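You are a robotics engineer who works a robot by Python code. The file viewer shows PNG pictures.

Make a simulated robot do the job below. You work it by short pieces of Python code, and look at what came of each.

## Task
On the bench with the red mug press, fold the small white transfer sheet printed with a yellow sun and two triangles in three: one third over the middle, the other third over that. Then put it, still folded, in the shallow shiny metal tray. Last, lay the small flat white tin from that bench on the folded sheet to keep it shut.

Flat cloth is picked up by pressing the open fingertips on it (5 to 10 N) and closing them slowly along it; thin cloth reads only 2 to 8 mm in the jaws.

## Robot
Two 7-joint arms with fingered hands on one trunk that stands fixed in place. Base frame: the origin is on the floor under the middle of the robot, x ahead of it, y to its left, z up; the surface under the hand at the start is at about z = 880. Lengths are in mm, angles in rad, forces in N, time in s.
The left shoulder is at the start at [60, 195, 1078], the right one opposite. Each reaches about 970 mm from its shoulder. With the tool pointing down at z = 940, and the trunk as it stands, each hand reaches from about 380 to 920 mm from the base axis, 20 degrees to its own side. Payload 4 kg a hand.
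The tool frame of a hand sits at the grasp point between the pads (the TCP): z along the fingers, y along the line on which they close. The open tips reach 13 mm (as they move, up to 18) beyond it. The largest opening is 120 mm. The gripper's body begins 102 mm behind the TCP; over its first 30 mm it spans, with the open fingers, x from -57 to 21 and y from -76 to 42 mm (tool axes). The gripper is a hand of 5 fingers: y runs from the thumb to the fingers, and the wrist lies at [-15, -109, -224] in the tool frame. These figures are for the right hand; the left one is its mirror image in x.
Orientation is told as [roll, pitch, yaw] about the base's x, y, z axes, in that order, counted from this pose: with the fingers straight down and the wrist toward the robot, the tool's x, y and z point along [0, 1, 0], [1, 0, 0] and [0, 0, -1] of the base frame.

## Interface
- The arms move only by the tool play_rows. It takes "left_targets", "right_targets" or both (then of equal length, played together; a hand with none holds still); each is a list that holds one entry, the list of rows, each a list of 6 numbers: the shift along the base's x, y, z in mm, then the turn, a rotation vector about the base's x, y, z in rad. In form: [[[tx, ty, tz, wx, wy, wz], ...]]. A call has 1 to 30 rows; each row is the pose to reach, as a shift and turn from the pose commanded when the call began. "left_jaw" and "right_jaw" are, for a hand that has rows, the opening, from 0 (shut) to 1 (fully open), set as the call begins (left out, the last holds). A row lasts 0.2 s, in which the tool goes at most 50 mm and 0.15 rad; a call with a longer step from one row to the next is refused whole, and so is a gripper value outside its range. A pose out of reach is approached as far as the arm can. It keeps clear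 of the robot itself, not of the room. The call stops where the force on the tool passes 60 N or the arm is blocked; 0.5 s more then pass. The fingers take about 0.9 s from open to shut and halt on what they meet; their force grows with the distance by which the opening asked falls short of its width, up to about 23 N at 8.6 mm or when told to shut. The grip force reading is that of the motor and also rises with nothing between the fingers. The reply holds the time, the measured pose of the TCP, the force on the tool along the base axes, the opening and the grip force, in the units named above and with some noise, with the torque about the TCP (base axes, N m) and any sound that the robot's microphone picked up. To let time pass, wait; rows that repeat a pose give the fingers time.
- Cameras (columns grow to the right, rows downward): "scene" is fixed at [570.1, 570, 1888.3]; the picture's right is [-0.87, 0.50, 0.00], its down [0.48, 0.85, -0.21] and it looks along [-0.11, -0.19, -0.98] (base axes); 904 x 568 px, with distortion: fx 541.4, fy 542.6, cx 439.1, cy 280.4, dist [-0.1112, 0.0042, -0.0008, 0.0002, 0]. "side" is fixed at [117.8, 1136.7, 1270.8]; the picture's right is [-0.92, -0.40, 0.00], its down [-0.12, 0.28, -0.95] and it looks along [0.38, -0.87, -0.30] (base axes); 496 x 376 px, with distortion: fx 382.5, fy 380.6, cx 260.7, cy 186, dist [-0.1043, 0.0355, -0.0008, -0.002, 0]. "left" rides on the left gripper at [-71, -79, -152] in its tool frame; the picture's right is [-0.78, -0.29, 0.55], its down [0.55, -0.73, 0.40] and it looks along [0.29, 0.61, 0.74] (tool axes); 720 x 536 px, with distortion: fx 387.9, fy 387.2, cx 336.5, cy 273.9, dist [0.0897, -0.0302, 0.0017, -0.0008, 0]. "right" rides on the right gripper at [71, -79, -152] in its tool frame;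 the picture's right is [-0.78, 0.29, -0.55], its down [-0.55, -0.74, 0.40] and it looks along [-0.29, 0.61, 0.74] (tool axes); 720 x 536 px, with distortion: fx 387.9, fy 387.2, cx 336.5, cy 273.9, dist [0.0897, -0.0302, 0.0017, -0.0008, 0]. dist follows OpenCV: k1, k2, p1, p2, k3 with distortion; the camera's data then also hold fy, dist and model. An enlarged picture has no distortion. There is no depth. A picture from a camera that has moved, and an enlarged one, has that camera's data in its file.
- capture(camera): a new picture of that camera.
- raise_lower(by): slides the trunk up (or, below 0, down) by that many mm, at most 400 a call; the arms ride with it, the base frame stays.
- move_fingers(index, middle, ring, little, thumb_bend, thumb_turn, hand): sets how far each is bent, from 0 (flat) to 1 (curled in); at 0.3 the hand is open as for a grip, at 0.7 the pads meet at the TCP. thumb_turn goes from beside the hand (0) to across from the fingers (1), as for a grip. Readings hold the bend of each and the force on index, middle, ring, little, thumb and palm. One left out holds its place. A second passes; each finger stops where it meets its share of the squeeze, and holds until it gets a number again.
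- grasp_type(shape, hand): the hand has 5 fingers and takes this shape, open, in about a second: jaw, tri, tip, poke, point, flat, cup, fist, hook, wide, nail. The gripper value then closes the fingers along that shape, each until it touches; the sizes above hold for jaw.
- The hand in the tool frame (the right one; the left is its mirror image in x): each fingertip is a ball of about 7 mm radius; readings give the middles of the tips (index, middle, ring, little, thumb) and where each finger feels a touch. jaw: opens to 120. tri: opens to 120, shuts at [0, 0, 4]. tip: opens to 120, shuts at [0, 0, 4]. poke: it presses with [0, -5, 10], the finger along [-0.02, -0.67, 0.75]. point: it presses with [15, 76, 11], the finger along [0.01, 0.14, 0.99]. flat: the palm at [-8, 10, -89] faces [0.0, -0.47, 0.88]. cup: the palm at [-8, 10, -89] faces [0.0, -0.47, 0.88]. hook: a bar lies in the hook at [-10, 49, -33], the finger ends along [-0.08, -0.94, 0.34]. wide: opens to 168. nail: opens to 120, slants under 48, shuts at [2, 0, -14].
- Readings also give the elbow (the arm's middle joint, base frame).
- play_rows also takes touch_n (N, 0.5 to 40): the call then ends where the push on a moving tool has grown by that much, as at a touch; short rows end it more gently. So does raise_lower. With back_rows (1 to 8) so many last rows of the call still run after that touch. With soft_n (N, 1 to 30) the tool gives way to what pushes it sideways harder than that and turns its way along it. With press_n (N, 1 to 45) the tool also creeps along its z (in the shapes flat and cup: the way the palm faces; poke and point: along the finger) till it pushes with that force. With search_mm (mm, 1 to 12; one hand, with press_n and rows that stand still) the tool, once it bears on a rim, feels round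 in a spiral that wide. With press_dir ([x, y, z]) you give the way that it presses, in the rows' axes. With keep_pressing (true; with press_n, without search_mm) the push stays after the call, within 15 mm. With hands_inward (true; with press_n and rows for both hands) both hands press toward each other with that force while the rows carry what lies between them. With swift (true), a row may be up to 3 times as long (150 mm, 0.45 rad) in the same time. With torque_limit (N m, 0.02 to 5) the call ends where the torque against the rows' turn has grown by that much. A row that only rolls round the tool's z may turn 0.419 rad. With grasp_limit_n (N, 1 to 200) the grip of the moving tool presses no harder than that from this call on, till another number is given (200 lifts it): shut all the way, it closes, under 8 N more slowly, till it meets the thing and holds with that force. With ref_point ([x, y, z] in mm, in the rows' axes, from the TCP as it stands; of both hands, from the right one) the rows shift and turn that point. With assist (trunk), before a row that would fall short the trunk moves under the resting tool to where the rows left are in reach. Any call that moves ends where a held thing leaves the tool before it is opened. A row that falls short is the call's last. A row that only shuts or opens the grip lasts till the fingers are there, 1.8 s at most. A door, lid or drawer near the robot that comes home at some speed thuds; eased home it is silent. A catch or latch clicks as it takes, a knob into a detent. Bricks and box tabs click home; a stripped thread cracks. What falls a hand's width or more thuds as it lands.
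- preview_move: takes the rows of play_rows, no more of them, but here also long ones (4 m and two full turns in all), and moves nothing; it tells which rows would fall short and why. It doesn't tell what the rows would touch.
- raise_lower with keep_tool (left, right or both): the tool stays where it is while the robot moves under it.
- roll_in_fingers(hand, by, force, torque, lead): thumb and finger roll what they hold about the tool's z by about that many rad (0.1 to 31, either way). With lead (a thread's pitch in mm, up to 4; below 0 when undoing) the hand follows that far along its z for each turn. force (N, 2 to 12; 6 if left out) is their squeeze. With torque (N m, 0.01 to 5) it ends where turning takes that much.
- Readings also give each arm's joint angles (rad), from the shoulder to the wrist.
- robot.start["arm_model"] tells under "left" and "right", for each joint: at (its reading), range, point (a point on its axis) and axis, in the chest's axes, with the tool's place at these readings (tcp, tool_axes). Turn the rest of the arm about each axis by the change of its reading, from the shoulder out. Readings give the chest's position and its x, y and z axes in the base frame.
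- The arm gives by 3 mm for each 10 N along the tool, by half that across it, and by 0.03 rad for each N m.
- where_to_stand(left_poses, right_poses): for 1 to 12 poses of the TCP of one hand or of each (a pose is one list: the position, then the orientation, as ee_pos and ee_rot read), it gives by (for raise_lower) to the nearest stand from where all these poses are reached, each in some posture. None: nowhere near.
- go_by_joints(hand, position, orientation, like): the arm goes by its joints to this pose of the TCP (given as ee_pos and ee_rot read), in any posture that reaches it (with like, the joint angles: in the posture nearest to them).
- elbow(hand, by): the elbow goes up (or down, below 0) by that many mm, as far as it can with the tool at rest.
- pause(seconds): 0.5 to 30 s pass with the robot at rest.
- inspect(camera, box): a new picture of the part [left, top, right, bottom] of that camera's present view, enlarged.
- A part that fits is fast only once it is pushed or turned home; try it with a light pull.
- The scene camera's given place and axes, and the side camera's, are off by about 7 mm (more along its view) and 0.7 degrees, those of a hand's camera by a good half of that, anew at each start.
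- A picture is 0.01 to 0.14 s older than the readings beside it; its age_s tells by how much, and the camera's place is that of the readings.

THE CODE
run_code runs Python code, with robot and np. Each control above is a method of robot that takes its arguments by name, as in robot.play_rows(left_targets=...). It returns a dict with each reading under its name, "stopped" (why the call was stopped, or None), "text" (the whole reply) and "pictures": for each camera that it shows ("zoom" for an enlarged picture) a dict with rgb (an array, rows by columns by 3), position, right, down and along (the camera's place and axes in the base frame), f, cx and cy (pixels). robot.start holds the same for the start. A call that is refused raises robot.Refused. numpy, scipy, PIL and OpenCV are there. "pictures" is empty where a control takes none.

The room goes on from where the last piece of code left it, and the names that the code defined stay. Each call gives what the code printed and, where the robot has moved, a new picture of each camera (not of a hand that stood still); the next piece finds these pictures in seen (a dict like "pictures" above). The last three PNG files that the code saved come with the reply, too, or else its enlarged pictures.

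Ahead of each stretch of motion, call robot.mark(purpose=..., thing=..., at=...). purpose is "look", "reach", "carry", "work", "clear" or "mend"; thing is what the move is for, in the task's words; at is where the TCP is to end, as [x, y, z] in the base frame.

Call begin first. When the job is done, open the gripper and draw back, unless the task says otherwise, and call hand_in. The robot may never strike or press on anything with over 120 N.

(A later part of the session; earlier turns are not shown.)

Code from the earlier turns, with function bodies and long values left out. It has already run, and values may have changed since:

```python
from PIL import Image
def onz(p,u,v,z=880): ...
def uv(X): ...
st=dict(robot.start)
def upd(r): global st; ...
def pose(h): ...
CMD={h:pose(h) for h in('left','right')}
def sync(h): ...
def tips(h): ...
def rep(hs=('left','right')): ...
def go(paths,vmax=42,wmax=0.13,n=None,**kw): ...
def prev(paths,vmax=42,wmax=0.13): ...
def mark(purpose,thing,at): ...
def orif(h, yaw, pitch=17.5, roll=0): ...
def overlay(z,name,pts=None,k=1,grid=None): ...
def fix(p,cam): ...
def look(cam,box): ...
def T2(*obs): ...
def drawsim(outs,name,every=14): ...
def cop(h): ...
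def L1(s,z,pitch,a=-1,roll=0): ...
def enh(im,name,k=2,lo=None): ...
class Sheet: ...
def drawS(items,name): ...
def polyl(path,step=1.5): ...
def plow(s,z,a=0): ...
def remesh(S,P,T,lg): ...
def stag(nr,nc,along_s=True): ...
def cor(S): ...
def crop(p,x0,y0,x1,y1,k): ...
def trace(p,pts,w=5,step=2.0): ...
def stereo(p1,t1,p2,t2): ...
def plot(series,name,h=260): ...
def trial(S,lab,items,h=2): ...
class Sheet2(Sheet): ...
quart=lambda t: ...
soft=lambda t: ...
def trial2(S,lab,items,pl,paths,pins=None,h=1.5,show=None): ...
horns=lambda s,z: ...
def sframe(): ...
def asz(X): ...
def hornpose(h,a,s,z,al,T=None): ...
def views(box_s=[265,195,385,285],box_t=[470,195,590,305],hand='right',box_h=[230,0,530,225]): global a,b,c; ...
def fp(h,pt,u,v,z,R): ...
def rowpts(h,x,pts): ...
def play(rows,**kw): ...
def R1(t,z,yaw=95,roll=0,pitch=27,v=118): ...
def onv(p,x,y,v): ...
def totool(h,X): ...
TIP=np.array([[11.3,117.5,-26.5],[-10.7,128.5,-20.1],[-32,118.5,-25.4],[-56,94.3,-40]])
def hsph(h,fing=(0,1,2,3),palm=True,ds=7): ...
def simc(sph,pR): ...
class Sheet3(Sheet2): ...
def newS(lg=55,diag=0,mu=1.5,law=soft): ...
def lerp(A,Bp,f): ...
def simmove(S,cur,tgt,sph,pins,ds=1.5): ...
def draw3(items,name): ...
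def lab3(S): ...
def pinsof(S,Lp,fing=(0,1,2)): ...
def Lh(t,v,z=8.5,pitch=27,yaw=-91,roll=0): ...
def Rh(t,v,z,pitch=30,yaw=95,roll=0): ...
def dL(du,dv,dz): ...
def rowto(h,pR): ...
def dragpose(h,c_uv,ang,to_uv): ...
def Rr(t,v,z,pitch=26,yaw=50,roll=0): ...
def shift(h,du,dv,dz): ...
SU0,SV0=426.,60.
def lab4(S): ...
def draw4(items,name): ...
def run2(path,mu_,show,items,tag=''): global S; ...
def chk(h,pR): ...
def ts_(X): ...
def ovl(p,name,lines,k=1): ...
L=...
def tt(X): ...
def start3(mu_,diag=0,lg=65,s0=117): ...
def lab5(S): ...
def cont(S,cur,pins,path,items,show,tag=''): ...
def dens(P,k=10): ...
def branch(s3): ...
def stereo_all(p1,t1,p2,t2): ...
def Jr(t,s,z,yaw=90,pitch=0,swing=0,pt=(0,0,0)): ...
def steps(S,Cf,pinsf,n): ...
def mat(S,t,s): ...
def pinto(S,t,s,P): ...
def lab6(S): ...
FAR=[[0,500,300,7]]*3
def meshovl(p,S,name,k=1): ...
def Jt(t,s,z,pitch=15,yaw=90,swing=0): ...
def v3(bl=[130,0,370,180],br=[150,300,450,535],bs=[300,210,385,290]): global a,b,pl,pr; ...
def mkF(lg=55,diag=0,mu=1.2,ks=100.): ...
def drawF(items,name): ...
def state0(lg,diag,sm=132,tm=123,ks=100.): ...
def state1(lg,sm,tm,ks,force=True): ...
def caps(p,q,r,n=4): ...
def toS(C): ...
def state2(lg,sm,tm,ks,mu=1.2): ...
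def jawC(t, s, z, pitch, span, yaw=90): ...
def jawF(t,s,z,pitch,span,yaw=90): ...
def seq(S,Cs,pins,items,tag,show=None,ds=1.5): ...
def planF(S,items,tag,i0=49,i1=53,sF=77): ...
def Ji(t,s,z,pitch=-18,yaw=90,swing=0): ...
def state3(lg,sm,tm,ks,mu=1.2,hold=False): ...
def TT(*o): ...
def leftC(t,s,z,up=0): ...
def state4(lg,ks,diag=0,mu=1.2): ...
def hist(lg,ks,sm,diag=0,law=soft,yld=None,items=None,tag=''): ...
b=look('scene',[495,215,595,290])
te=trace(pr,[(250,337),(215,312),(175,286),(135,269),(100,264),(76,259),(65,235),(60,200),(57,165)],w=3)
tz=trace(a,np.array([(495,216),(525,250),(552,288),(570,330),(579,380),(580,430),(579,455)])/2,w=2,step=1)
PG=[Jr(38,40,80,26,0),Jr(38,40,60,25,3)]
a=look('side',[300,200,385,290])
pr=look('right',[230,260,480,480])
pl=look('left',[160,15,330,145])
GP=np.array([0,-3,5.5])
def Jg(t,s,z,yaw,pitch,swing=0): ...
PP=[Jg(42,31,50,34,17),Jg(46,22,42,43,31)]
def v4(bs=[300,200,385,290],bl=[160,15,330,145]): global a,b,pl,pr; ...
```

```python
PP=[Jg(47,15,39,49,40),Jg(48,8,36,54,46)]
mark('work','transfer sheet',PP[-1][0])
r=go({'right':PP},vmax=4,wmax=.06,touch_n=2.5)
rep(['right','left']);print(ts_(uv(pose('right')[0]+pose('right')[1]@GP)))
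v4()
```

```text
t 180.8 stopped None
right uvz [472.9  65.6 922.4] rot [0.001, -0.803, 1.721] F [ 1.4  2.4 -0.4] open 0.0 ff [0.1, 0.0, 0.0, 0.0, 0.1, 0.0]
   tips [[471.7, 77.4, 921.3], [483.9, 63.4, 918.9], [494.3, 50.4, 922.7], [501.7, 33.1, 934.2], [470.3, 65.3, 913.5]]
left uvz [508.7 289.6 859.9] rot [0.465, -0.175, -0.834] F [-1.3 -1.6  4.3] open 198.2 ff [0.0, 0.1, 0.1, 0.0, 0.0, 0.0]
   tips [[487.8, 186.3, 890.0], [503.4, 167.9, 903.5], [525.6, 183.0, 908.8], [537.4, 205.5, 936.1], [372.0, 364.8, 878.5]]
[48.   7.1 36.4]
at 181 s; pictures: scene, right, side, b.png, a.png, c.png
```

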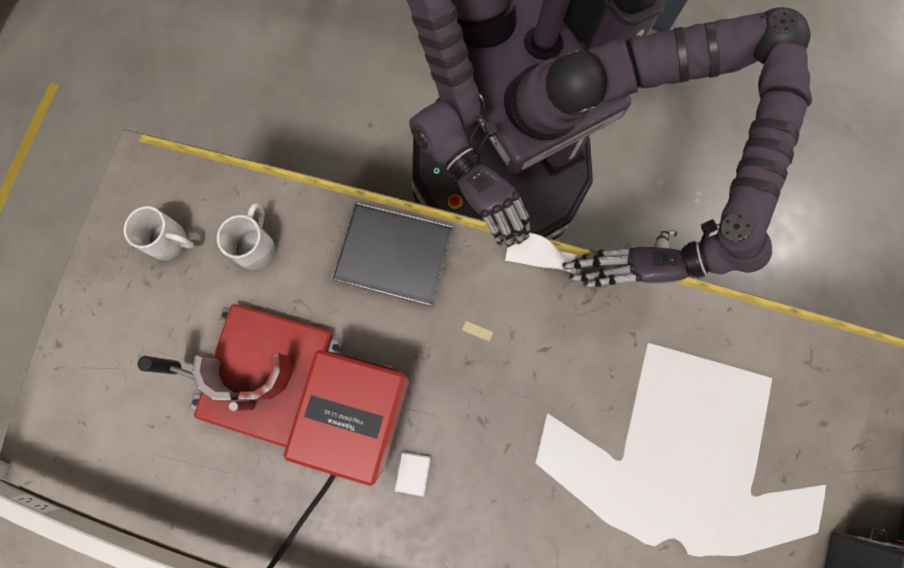

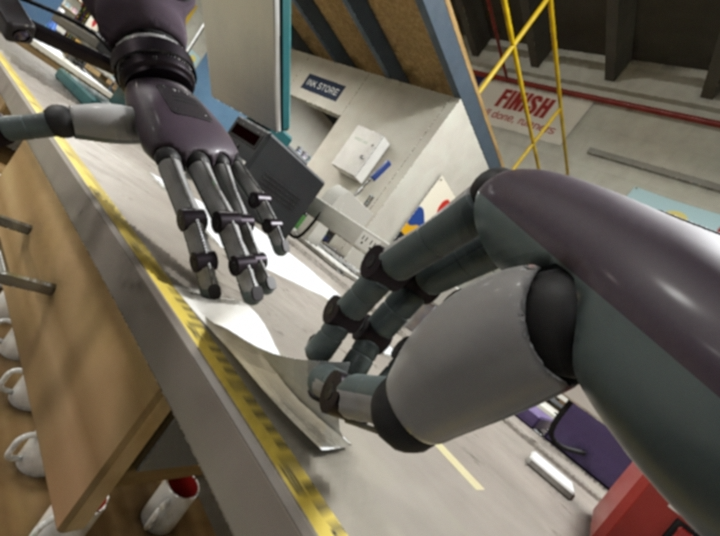

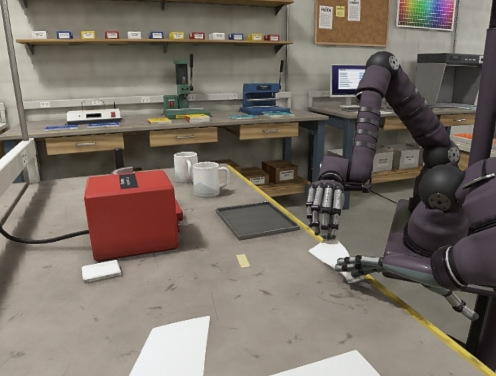

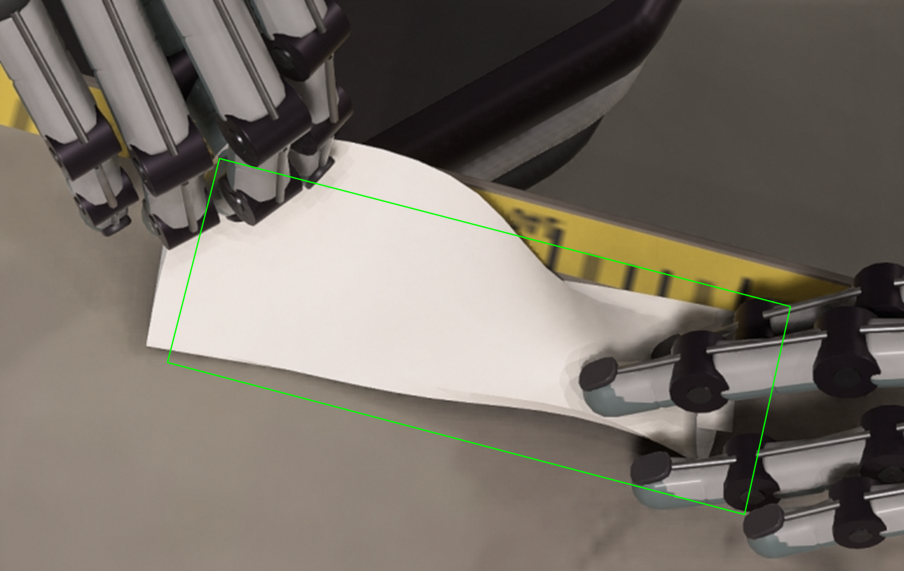

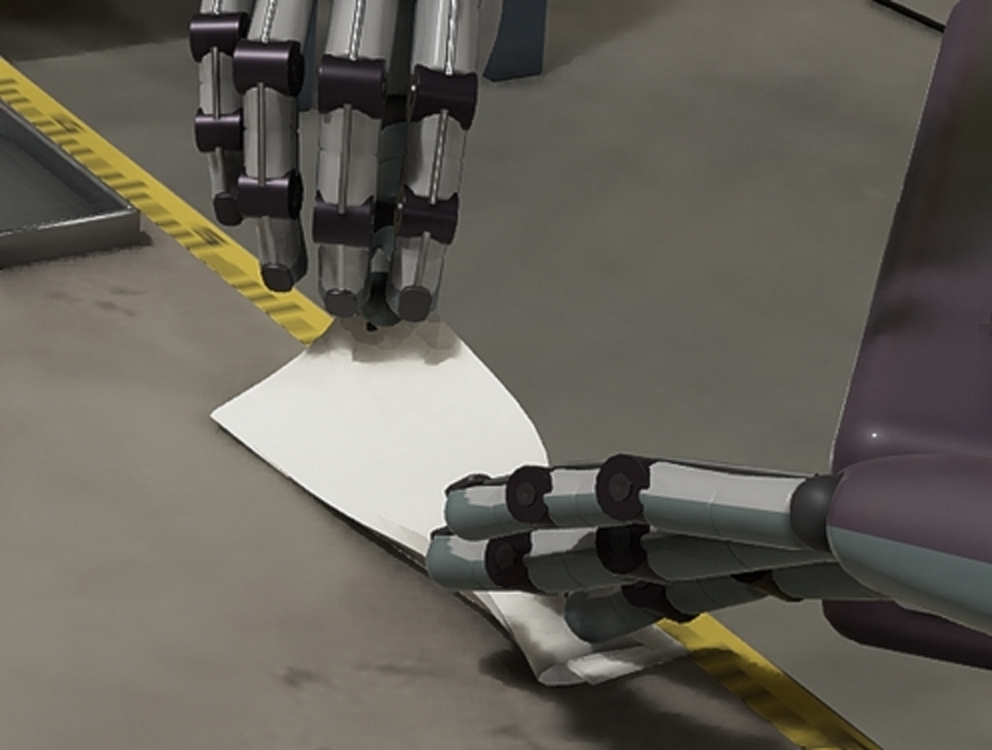

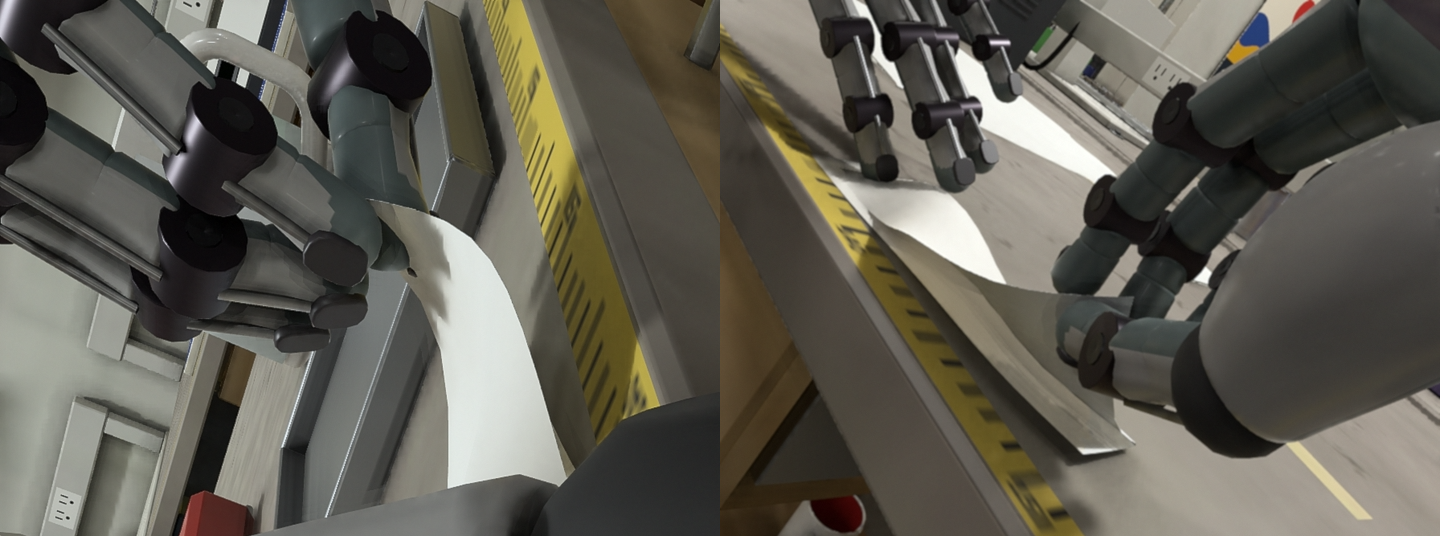

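```python
sync('right');sync('left')
PP=[Jg(47,12,38,52,43)]
mark('mend','transfer sheet',PP[-1][0])
r=go({'right':PP,'left':[shift('left',0,0,8)]},vmax=5,wmax=.06)
r=upd(robot.move_fingers(hand='left',index=0.0,middle=0.0,ring=0.08));print(r['stopped'])
rep(['right','left']);print(st['left_fingertips'],st['left_bend'])
v4()
```

```text
None
t 183.1 stopped None
right uvz [473.3  70.5 923.9] rot [-0.002, -0.751, 1.698] F [ 0.8  0.1 -0.1] open 0.0 ff [0.0, 0.1, 0.0, 0.0, 0.1, 0.0]
   tips [[472.0, 80.9, 921.8], [484.1, 67.8, 920.2], [494.3, 54.7, 924.2], [501.6, 37.8, 936.3], [470.4, 69.9, 915.1]]
left uvz [509.4 292.  866.3] rot [0.466, -0.162, -0.832] F [-0.3 -0.   0. ] open 201.7 ff [0.0, 0.0, 0.1, 0.1, 0.0, 0.1]
   tips [[482.6, 181.3, 902.7], [504.3, 169.7, 908.3], [526.5, 184.8, 913.9], [538.2, 207.0, 941.4], [372.5, 366.7, 885.7]]
[[-11.3, 116.3, -25.7], [10.3, 127.6, -19.1], [33.1, 112.6, -16.7], [56.5, 94.6, -39.5], [-111.7, -64.2, -89.9]] [0.0, 0.0, 0.03, 0.0, 0.0, 0.0]
at 183 s; pictures: scene, right, left, side, b.png, a.png, c.png
```

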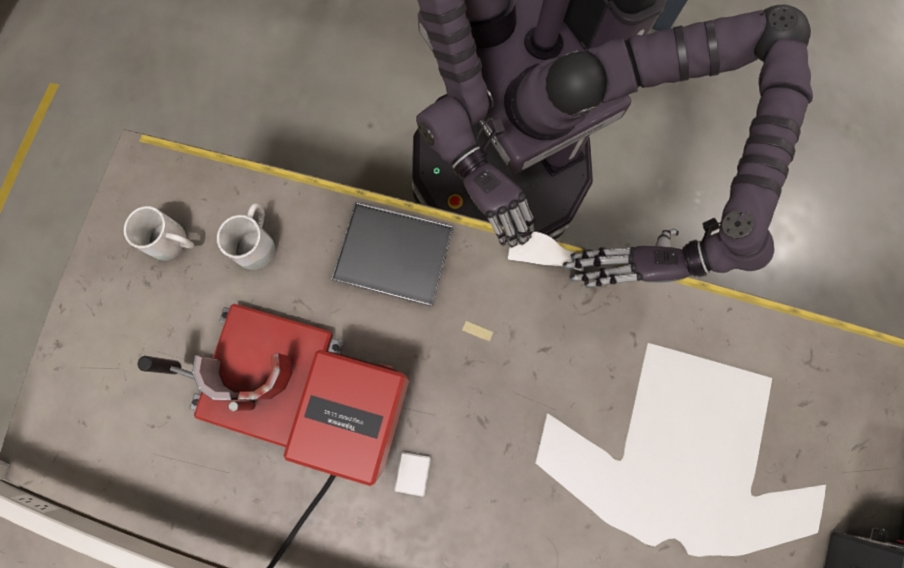

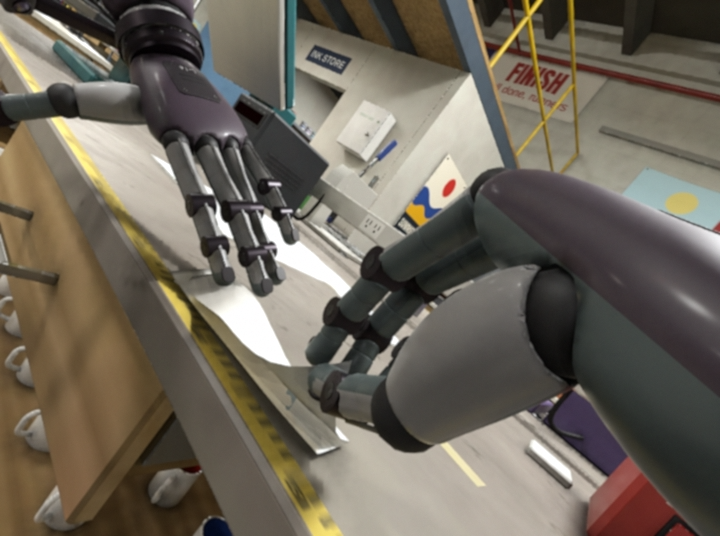

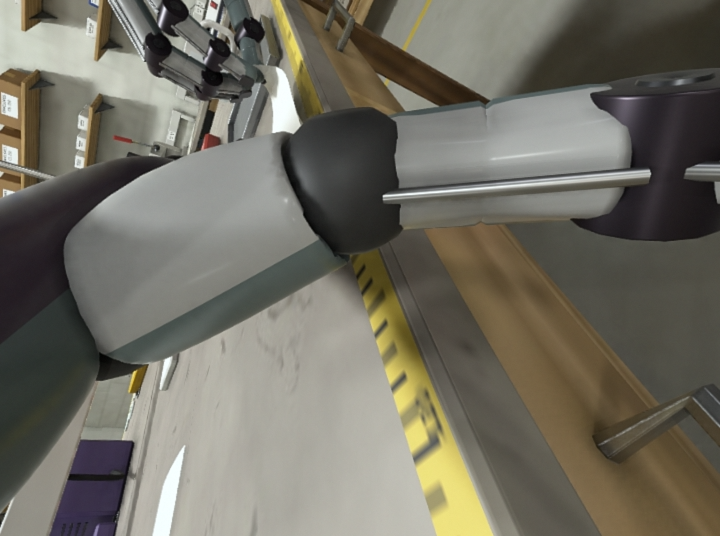

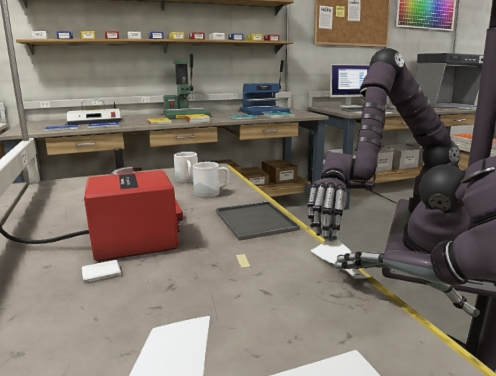

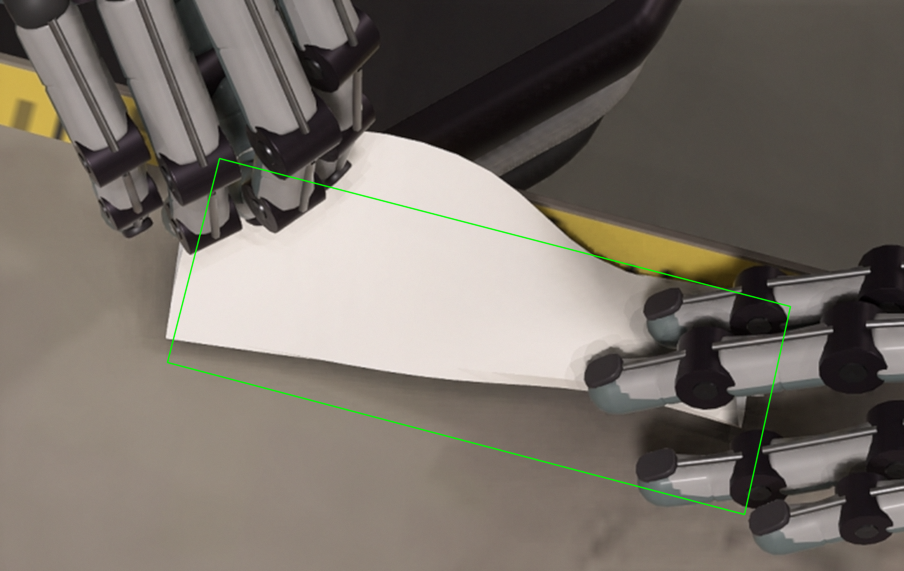

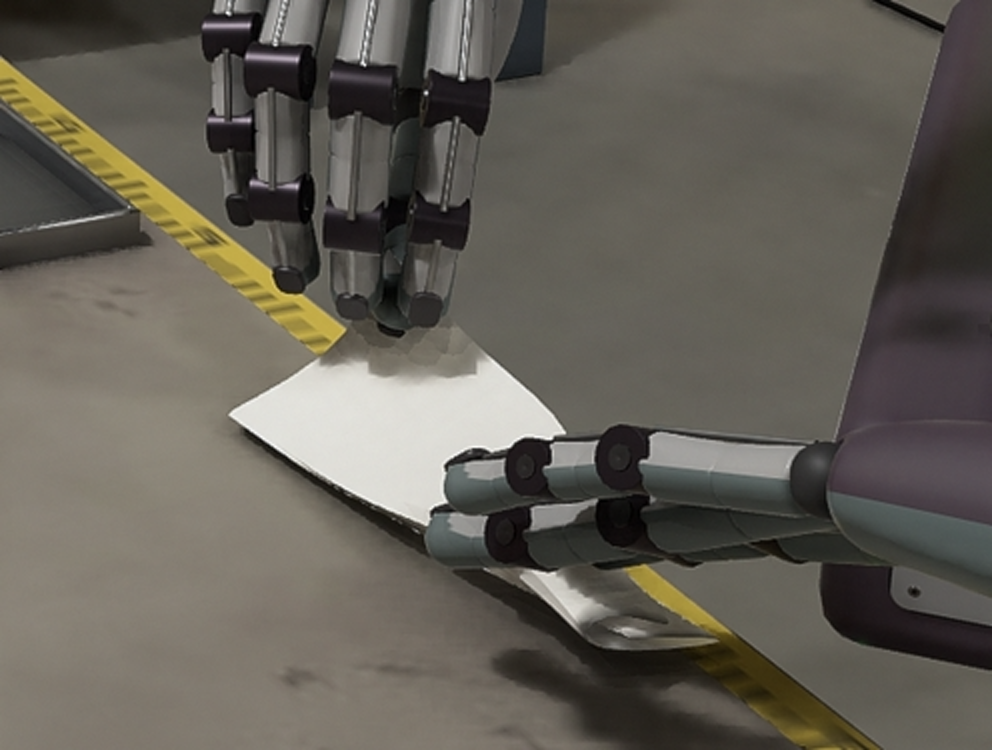

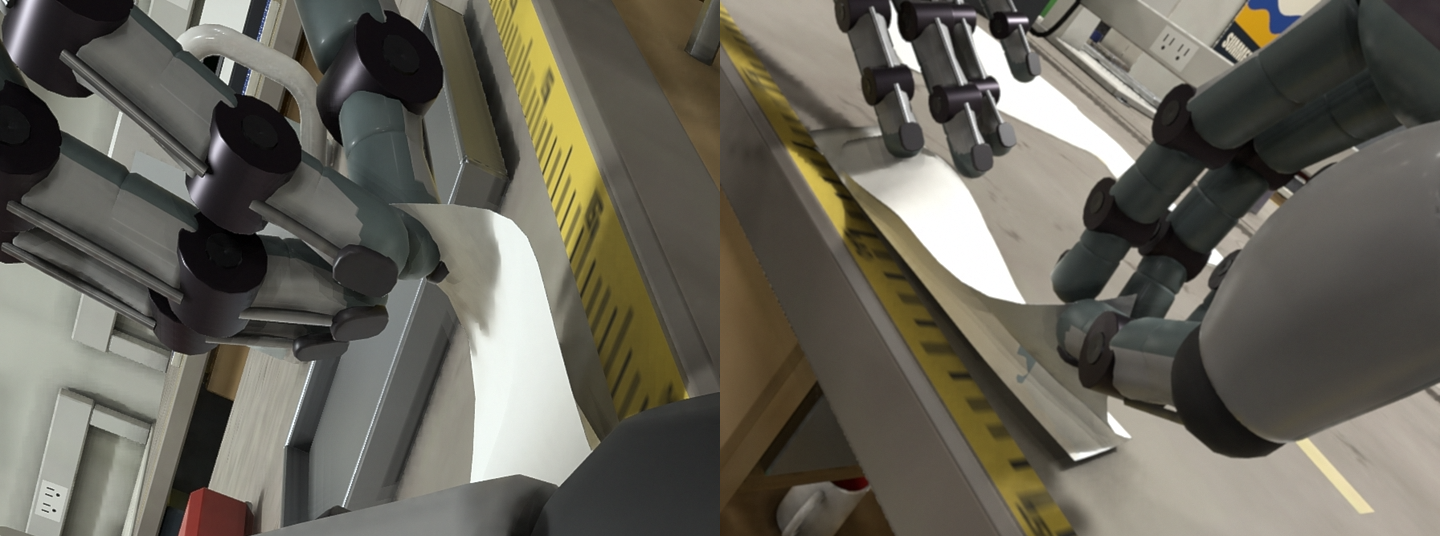

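```python
def hid(S,a_,b_):
    a_=int(round(a_[0]/18.75))*9+int(round(a_[1]/18.75));b_=int(round(b_[0]/18.75))*9+int(round(b_[1]/18.75))
    k=np.where((np.sort(S.H[:,:2],1)==sorted([a_,b_])).all(1))[0];return k[0]
def mkP(jk,yld=.5,lg=60,ks=30,mu=.9):
    S=mkF(lg,0,ks=ks,mu=mu);S.law=None;h=18.75
    r1=[hid(S,(37.5,j*h),(37.5,(j+1)*h)) for j in range(8)];r2=[hid(S,(93.75,j*h),(93.75,(j+1)*h)) for j in range(8)]
    S.th0[r1]=S.thp[r1];sg=np.sign(S.thp[r2[0]])
    cr=[hid(S,(75,j*h),(75,(j+1)*h)) for j in range(jk)]+[hid(S,(75,jk*h),(93.75,(jk+1)*h))]+r2[jk+1:]
    t0_=np.zeros_like(S.th0);t0_[r1]=S.thp[r1];t0_[r2]=S.thp[r2];t1=t0_.copy();t1[r2]=0;t1[cr]=sg*1.3;t2=t1.copy();t2[cr]=sg*3.1
    kb=S.kb.copy();S.kb[cr]*=6;pb=[S.pin(56-75,126),S.pin(42-75,100)];S.prevC=None
    for A_,B_,n in ((t0_,t1,10),(t1,t2,20)):
        for i in range(1,n+1): S.th0=A_+(B_-A_)*i/n;S.step(np.array(FAR,float),pb,it=10)
    S.kb=kb;S.th0=S.thp-np.clip(S.thp-S.th0,-yld,yld);S.th0[cr]=S.thp[cr]-sg*.2;S.yld=yld
    for i in range(6): S.step(np.array(FAR,float),pb,it=10)
    return S
items=[];SP={}
for jk in (2,3,4):
    S=mkP(jk);SP[jk]=S;S.fmax=0;items.append((f'jk{jk} '+lab6(S),S.X.copy(),S.E,np.array(FAR,float)));print(items[-1][0])
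drawF(items,'a.png')
z5=look('side',[335,255,380,292]);overlay(z5,'b.png',pts=[],k=2)
pr=look('right',[160,250,370,470]);overlay(pr,'c.png',pts=[])
```

```text
jk2 F0.00 (7,56,19) (9,81,47) (18,112,42) (29,139,18) (41,169,0) (60,42,28) (61,63,57) (72,95,47) (83,122,24) (93,150,0)
jk3 F0.00 (-5,55,30) (4,84,51) (19,118,49) (30,144,24) (41,171,1) (43,30,40) (56,62,55) (70,95,47) (82,123,24) (93,150,1)
jk4 F0.00 (0,46,3) (6,82,14) (14,117,22) (29,151,15) (46,180,0) (47,30,29) (52,65,41) (62,100,45) (78,127,26) (93,150,0)
at 183 s; pictures: a.png, b.png, c.png
```

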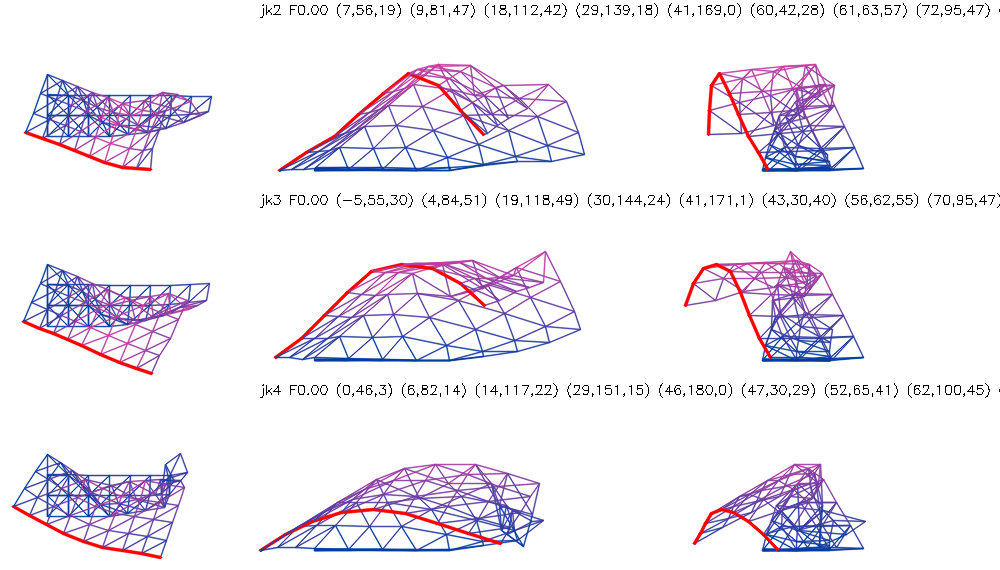

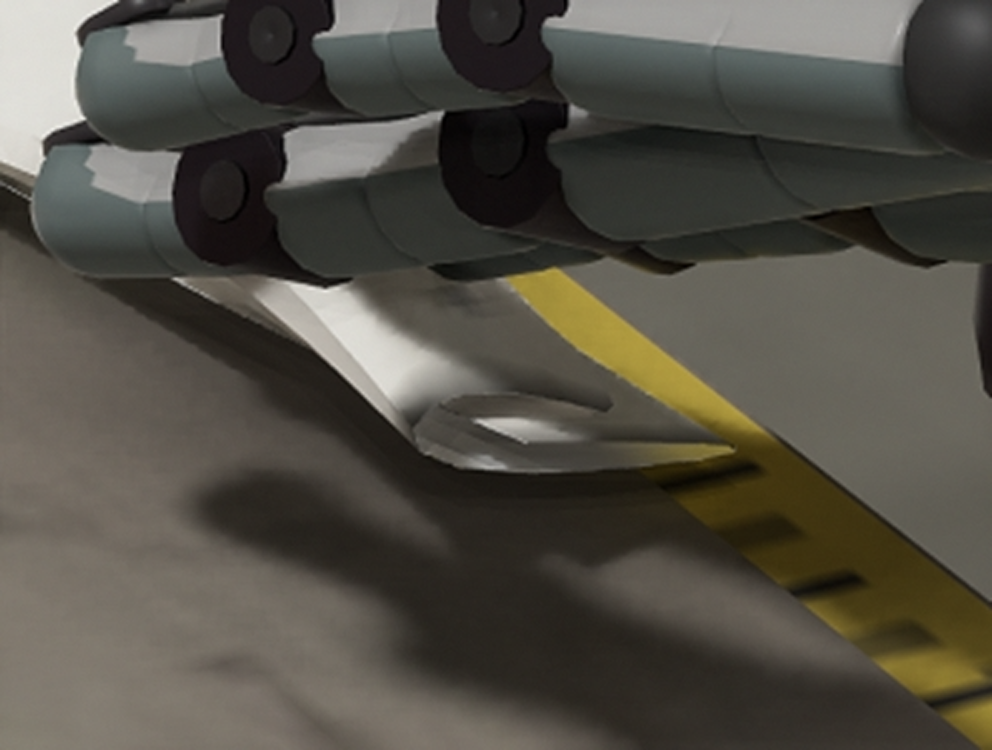

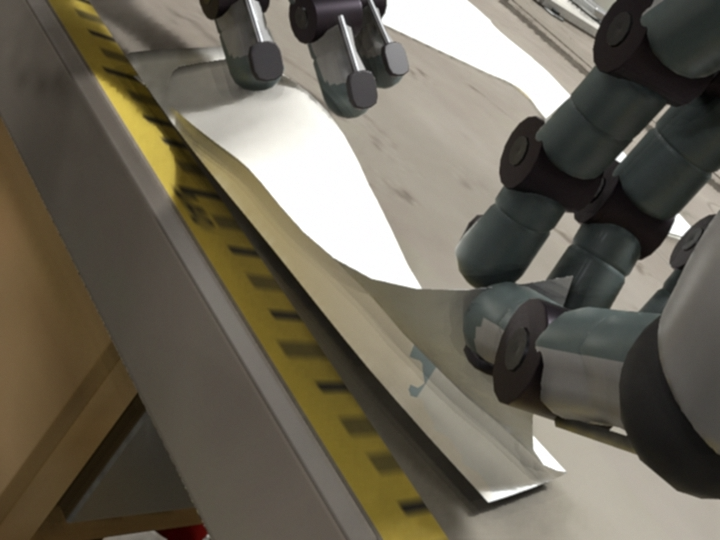

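```python
PP=[Jg(41,12,37,35,43)]
sync('left')
tipL=np.array([-9.6,103.1,-12.2])
PLf=[shift('left',2,2,14),fp('left',tipL,SU0+66,SV0+135,880+32,orif('left',-92,13,20))]
print(chk('left',PLf[-1]));prev({'right':PP,'left':PLf},vmax=8,wmax=.06)
```

```text
[[485, 185, 47], [506, 172, 50], [530, 185, 53], [546, 208, 78], [389, 379, 33], [409, 407, 101], [470, 450, 190], [494, 303, 89]]
7 every row is in reach
left fingertips at the last pose, as now bent (base frame): [[213.0, 472.0, 927.0], [237.0, 478.0, 930.0], [245.0, 505.0, 933.0], [240.0, 533.0, 958.0], [9.0, 543.0, 913.0]]
right fingertips at the last pose, as now bent (base frame): [[273.0, 389.0, 921.0], [290.0, 382.0, 920.0], [306.0, 375.0, 923.0], [319.0, 364.0, 936.0], [278.0, 377.0, 914.0]]
at 183 s; pictures: scene, side
```

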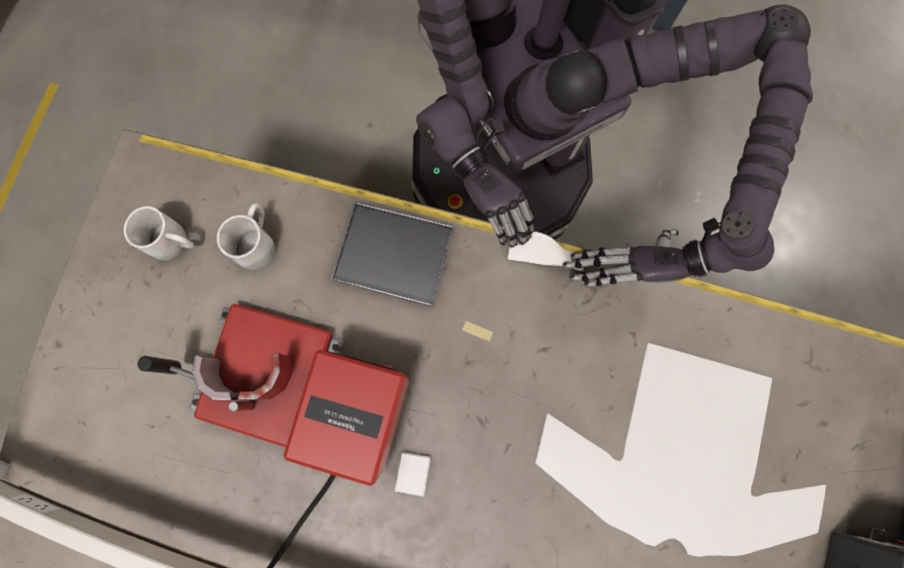

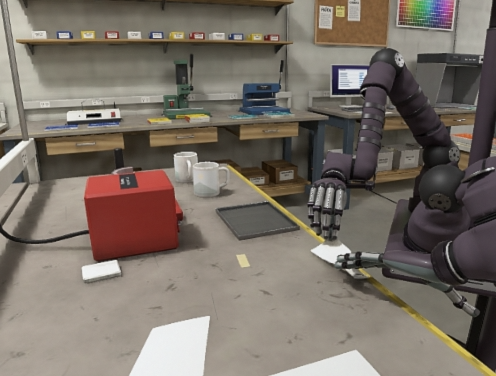

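```python
PLf=[shift('left',1,8,14),fp('left',tipL,SU0+62,SV0+172,880+30,orif('left',-92,13,20))]
mark('mend','transfer sheet',PP[-1][0])
r=go({'right':PP,'left':PLf},vmax=11,wmax=.06)
r=upd(robot.move_fingers(hand='left',index=0.1))
rep(['right','left']);print(st['left_fingertips'],st['left_bend'])
b=look('scene',[500,220,595,295]);overlay(b,'b.png',pts=[])
a=look('side',[295,225,370,295]);overlay(a,'a.png',k=2,pts=[])
pr=look('right',[160,220,400,470]);overlay(pr,'c.png',pts=[])
```

```text
STOP: stopped in row 7 (left hand): the held thing left the tool; the commanded pose is now the measured one
t 186.1 stopped None
right uvz [468.   70.5 922. ] rot [0.0, -0.751, 1.476] F [-0.2 -0.1  0.7] open 0.0 ff [0.0, 0.0, 0.0, 0.0, 0.1, 0.1]
   tips [[469.0, 80.9, 919.9], [478.0, 65.5, 918.3], [485.1, 50.5, 922.3], [488.5, 32.4, 934.3], [465.1, 70.6, 913.2]]
left uvz [512.  317.  880.1] rot [0.402, -0.191, -0.87] F [-0.4  1.  -0.4] open 195.0 ff [0.0, 0.0, 0.1, 0.0, 0.0, 0.0]
   tips [[488.9, 219.3, 906.7], [503.8, 196.1, 925.5], [527.3, 214.0, 924.9], [541.5, 232.4, 955.5], [380.5, 398.8, 906.2]]
[[-10.8, 102.5, -12.5], [10.3, 127.6, -19.1], [31.7, 108.0, -13.4], [56.5, 94.6, -39.5], [-111.7, -64.2, -89.9]] [0.1, 0.0, 0.08, 0.0, 0.0, 0.0]
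at 186 s; pictures: scene, right, left, side, b.png, a.png, c.png
```

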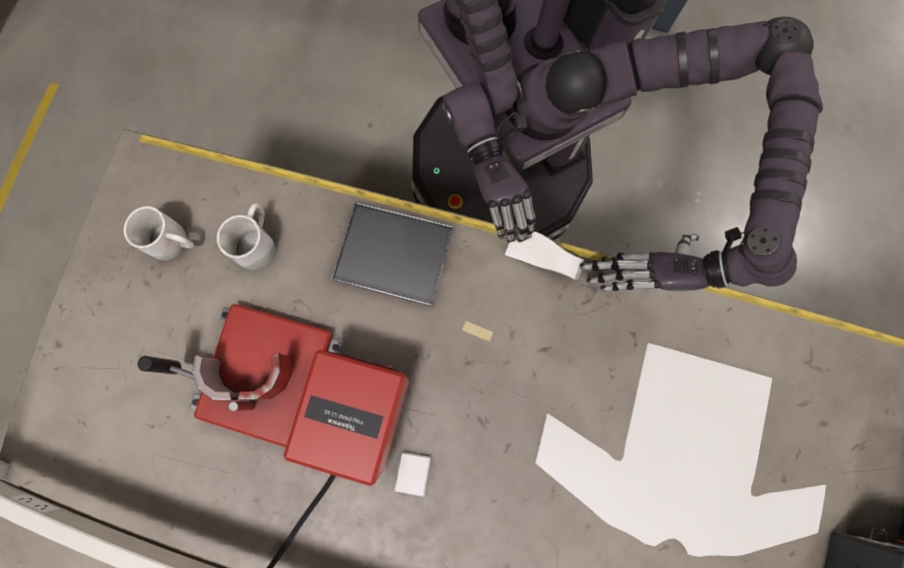

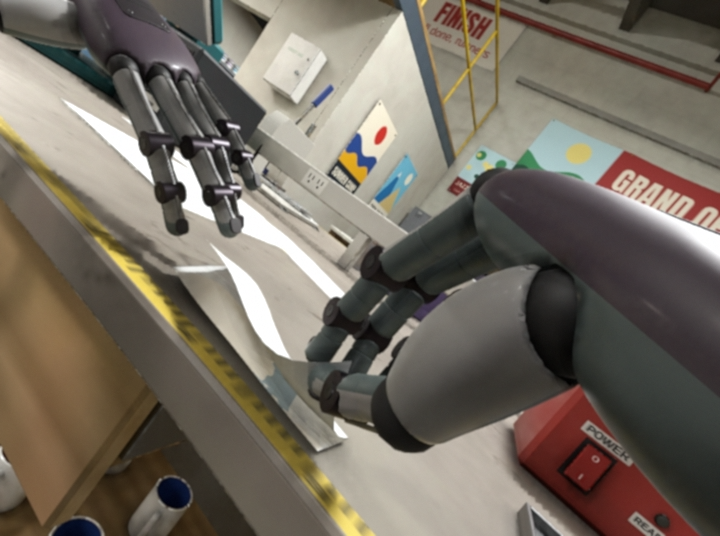

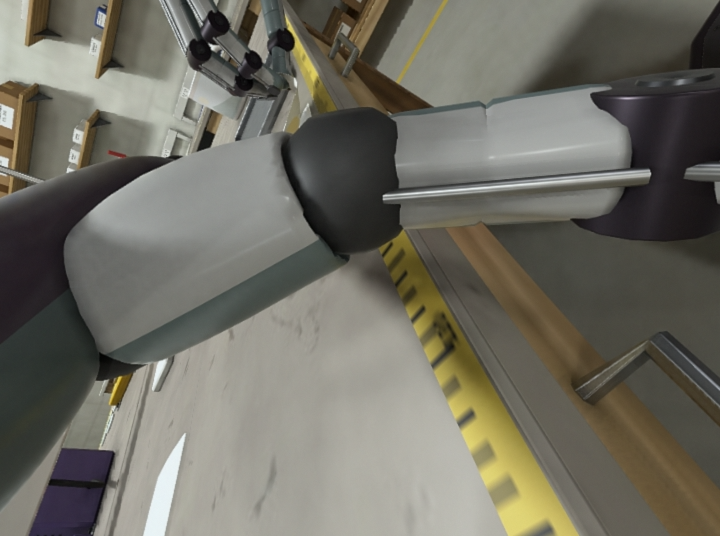

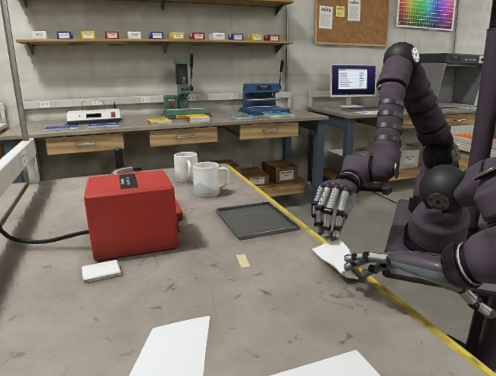

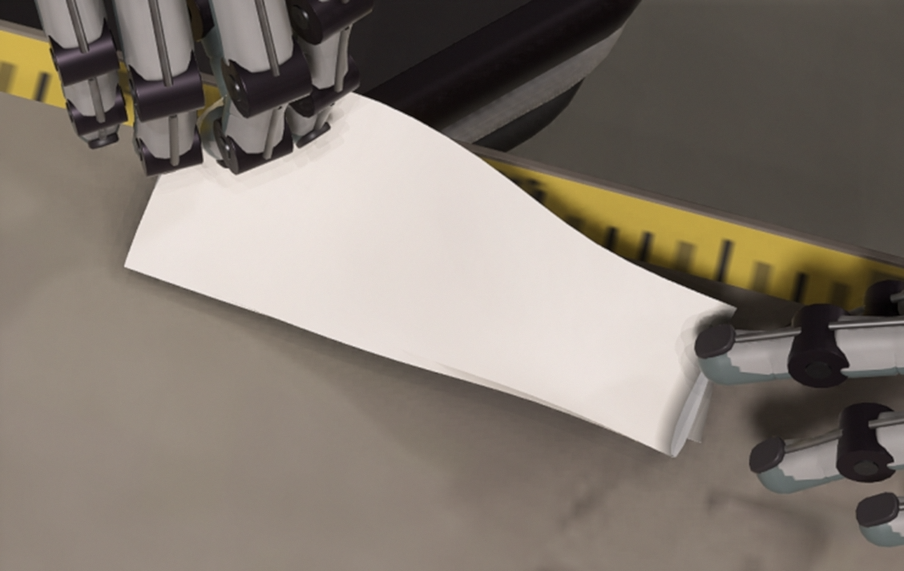

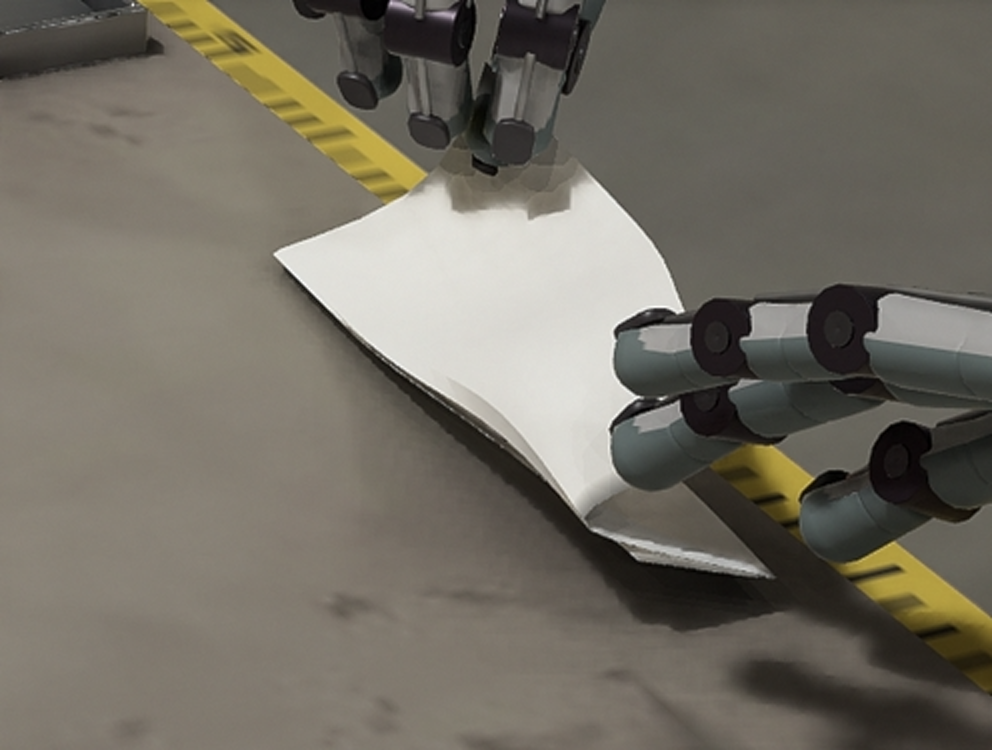

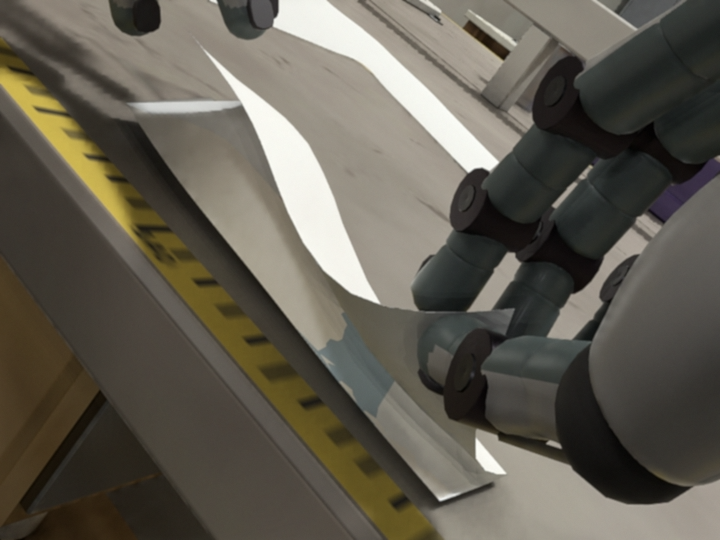

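```python
print('nearV L',TT((a,775/2,577/2),(b,736,308)),TT((pr,134,118),(b,736,308)))
print('farV L',TT((a,584/2,522/2),(b,675,457)))
print('flap1 corner',TT((a,636/2,560/2),(b,702,442)))
print('flap2 corner', TT((pr,192,38),(a,672/2,462/2)), [ts_(onv(pr,192,38,SV0+s_)).tolist() for s_ in (135,142,150)])
print('V right',TT((a,273/2,254/2),(b,125,266)),'nearV R',ts_(uv(onz(pr,440,500,884))))
z5=look('side',[330,258,365,287]);overlay(z5,'a.png',pts=[],k=2)
z4=look('scene',[565,250,595,283]);overlay(z4,'b.png',pts=[])
```

```text
nearV L ([55.0, 141.0, 6.3], [3.3, 3.3]) ([58.3, 135.0, 10.7], [7.9, 7.9])
farV L ([96.7, 133.5, 21.0], [1.2, 1.2])
flap1 corner ([89.8, 140.2, 15.6], [1.2, 1.2])
flap2 corner ([80.4, 141.0, 33.0], [2.3, 2.3]) [[70.3, 135.0, 35.2], [78.3, 142.0, 32.6], [87.4, 150.0, 29.7]]
V right ([80.3, -9.1, 2.9], [0.6, 0.6]) nearV R [53.8 -9.9  4. ]
at 186 s; pictures: a.png, b.png
```

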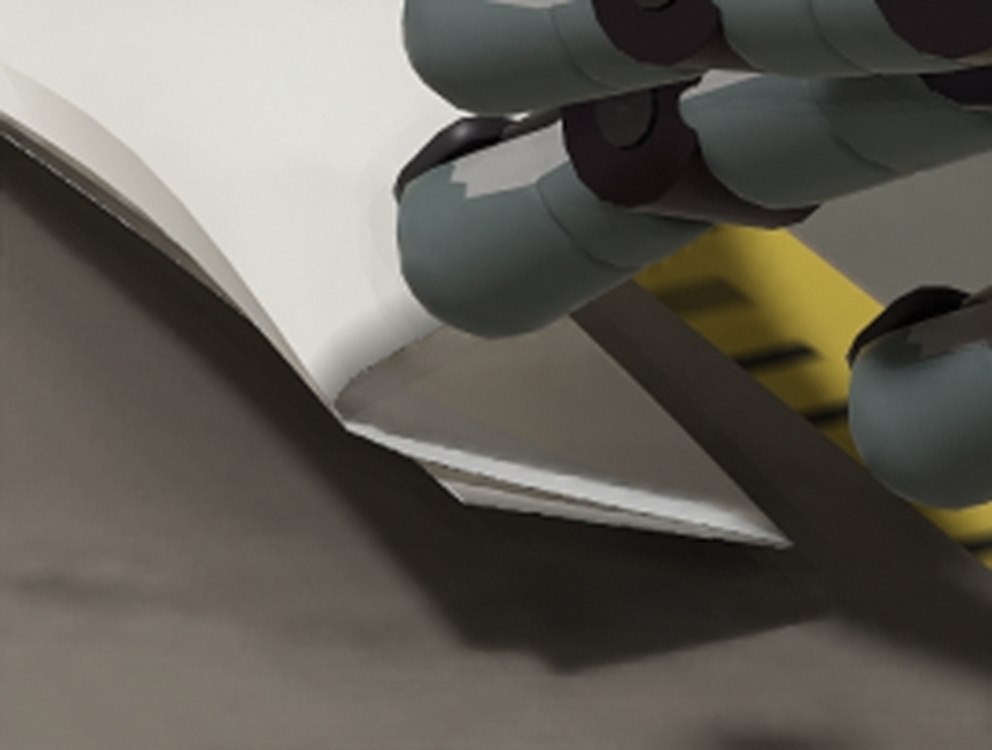

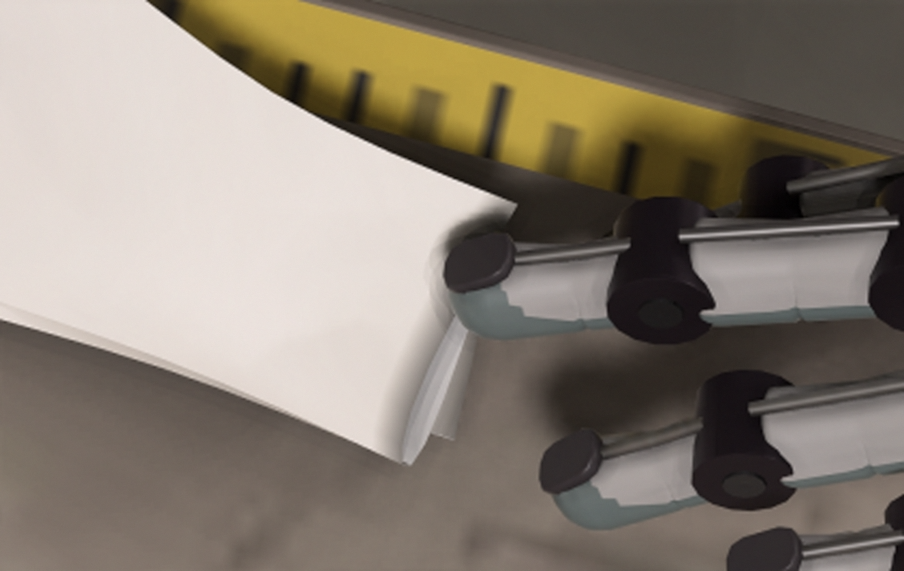

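```python
print('flap2 corner',TT((pr,192,38),(b,736,308)))
print('nearV L',TT((pr,134,118),(a,775/2,577/2)),TT((pr,132,103),(a,775/2,577/2)))
print('farV',TT((z5,342/2,422/2),(z4,408,464)),'flap1',TT((z5,463/2,502/2),(z4,455,440)))
print('edge',[ts_(uv(onz(b,x,y,z))).tolist() for x,y,z in [(736,308,920),(620,258,912),(530,195,908),(450,135,912)]])
pr2_=look('right',[160,225,260,300]);overlay(pr2_,'a.png',pts=[])
```

```text
flap2 corner ([64.1, 133.6, 37.7], [3.2, 3.2])
nearV L ([61.2, 135.1, 5.7], [5.7, 5.7]) ([63.2, 139.4, 8.1], [4.6, 4.6])
farV ([96.1, 133.4, 19.9], [1.4, 1.4]) flap1 ([89.6, 140.1, 15.5], [1.5, 1.5])
edge [[62.7, 135.8, 40.0], [55.2, 107.0, 32.0], [43.9, 82.6, 28.0], [35.3, 59.3, 32.0]]
at 186 s; pictures: a.png
```

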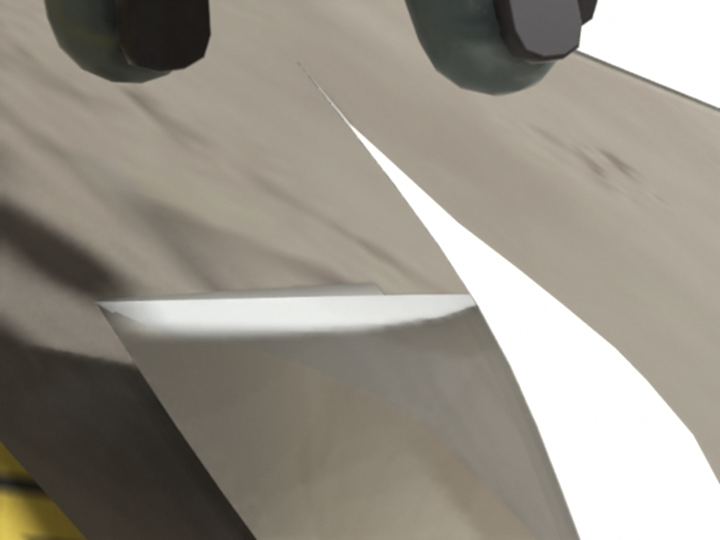

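```python
def Lm(t,s,z,yaw=-62,pitch=22,roll=-3): return fp('left',TIP[1]*[-1,1,1],SU0+t,SV0+s,880+z,orif('left',yaw,pitch,roll))
mark('mend','transfer sheet',Lm(62,112,20)[0])
r=upd(robot.grasp_type(shape='flat',hand='left'));print(r['stopped'])
sync('left');rep(['left']);print(st['left_fingertips'])
PLf=[Lm(66,152,42,-80,17,10),Lm(50,152,23,-66,21,0),Lm(54,132,21),Lm(62,113,19)]
for p_ in PLf: print(chk('left',p_))
prev({'left':PLf},vmax=14,wmax=.1)
```

```text
None
t 186.9 stopped None
left uvz [512.  317.  880.1] rot [0.402, -0.191, -0.87] F [ 0.3  0.6 -0.4] open 114.3 ff [0.0, 0.1, 0.0, 0.1, 0.1, 0.1]
   tips [[481.3, 207.4, 920.9], [503.8, 196.1, 925.5], [523.0, 205.8, 938.4], [541.5, 232.4, 955.5], [440.9, 254.3, 923.6]]
[[-12.3, 117.5, -25.7], [10.3, 127.6, -19.1], [32.9, 118.9, -25.5], [56.5, 94.6, -39.5], [-48.7, 75.5, -53.0]]
[[467, 220, 40], [492, 213, 41], [511, 226, 48], [528, 257, 58], [421, 261, 47], [360, 429, 92], [425, 491, 166], [461, 342, 72]]
[[450, 214, 24], [475, 212, 22], [492, 231, 25], [502, 266, 29], [397, 244, 35], [303, 399, 72], [360, 483, 128], [418, 335, 45]]
[[454, 192, 23], [479, 192, 20], [495, 212, 21], [502, 248, 24], [399, 219, 35], [297, 368, 70], [349, 458, 121], [415, 311, 41]]
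[[462, 173, 21], [487, 173, 18], [503, 193, 19], [510, 229, 22], [407, 200, 33], [305, 349, 68], [357, 439, 119], [423, 292, 39]]
14 every row is in reach
left fingertips at the last pose, as now bent (base frame): [[204.0, 449.0, 902.0], [223.0, 466.0, 898.0], [219.0, 491.0, 899.0], [199.0, 522.0, 903.0], [147.0, 428.0, 913.0]]
at 187 s; pictures: scene, left, side
```

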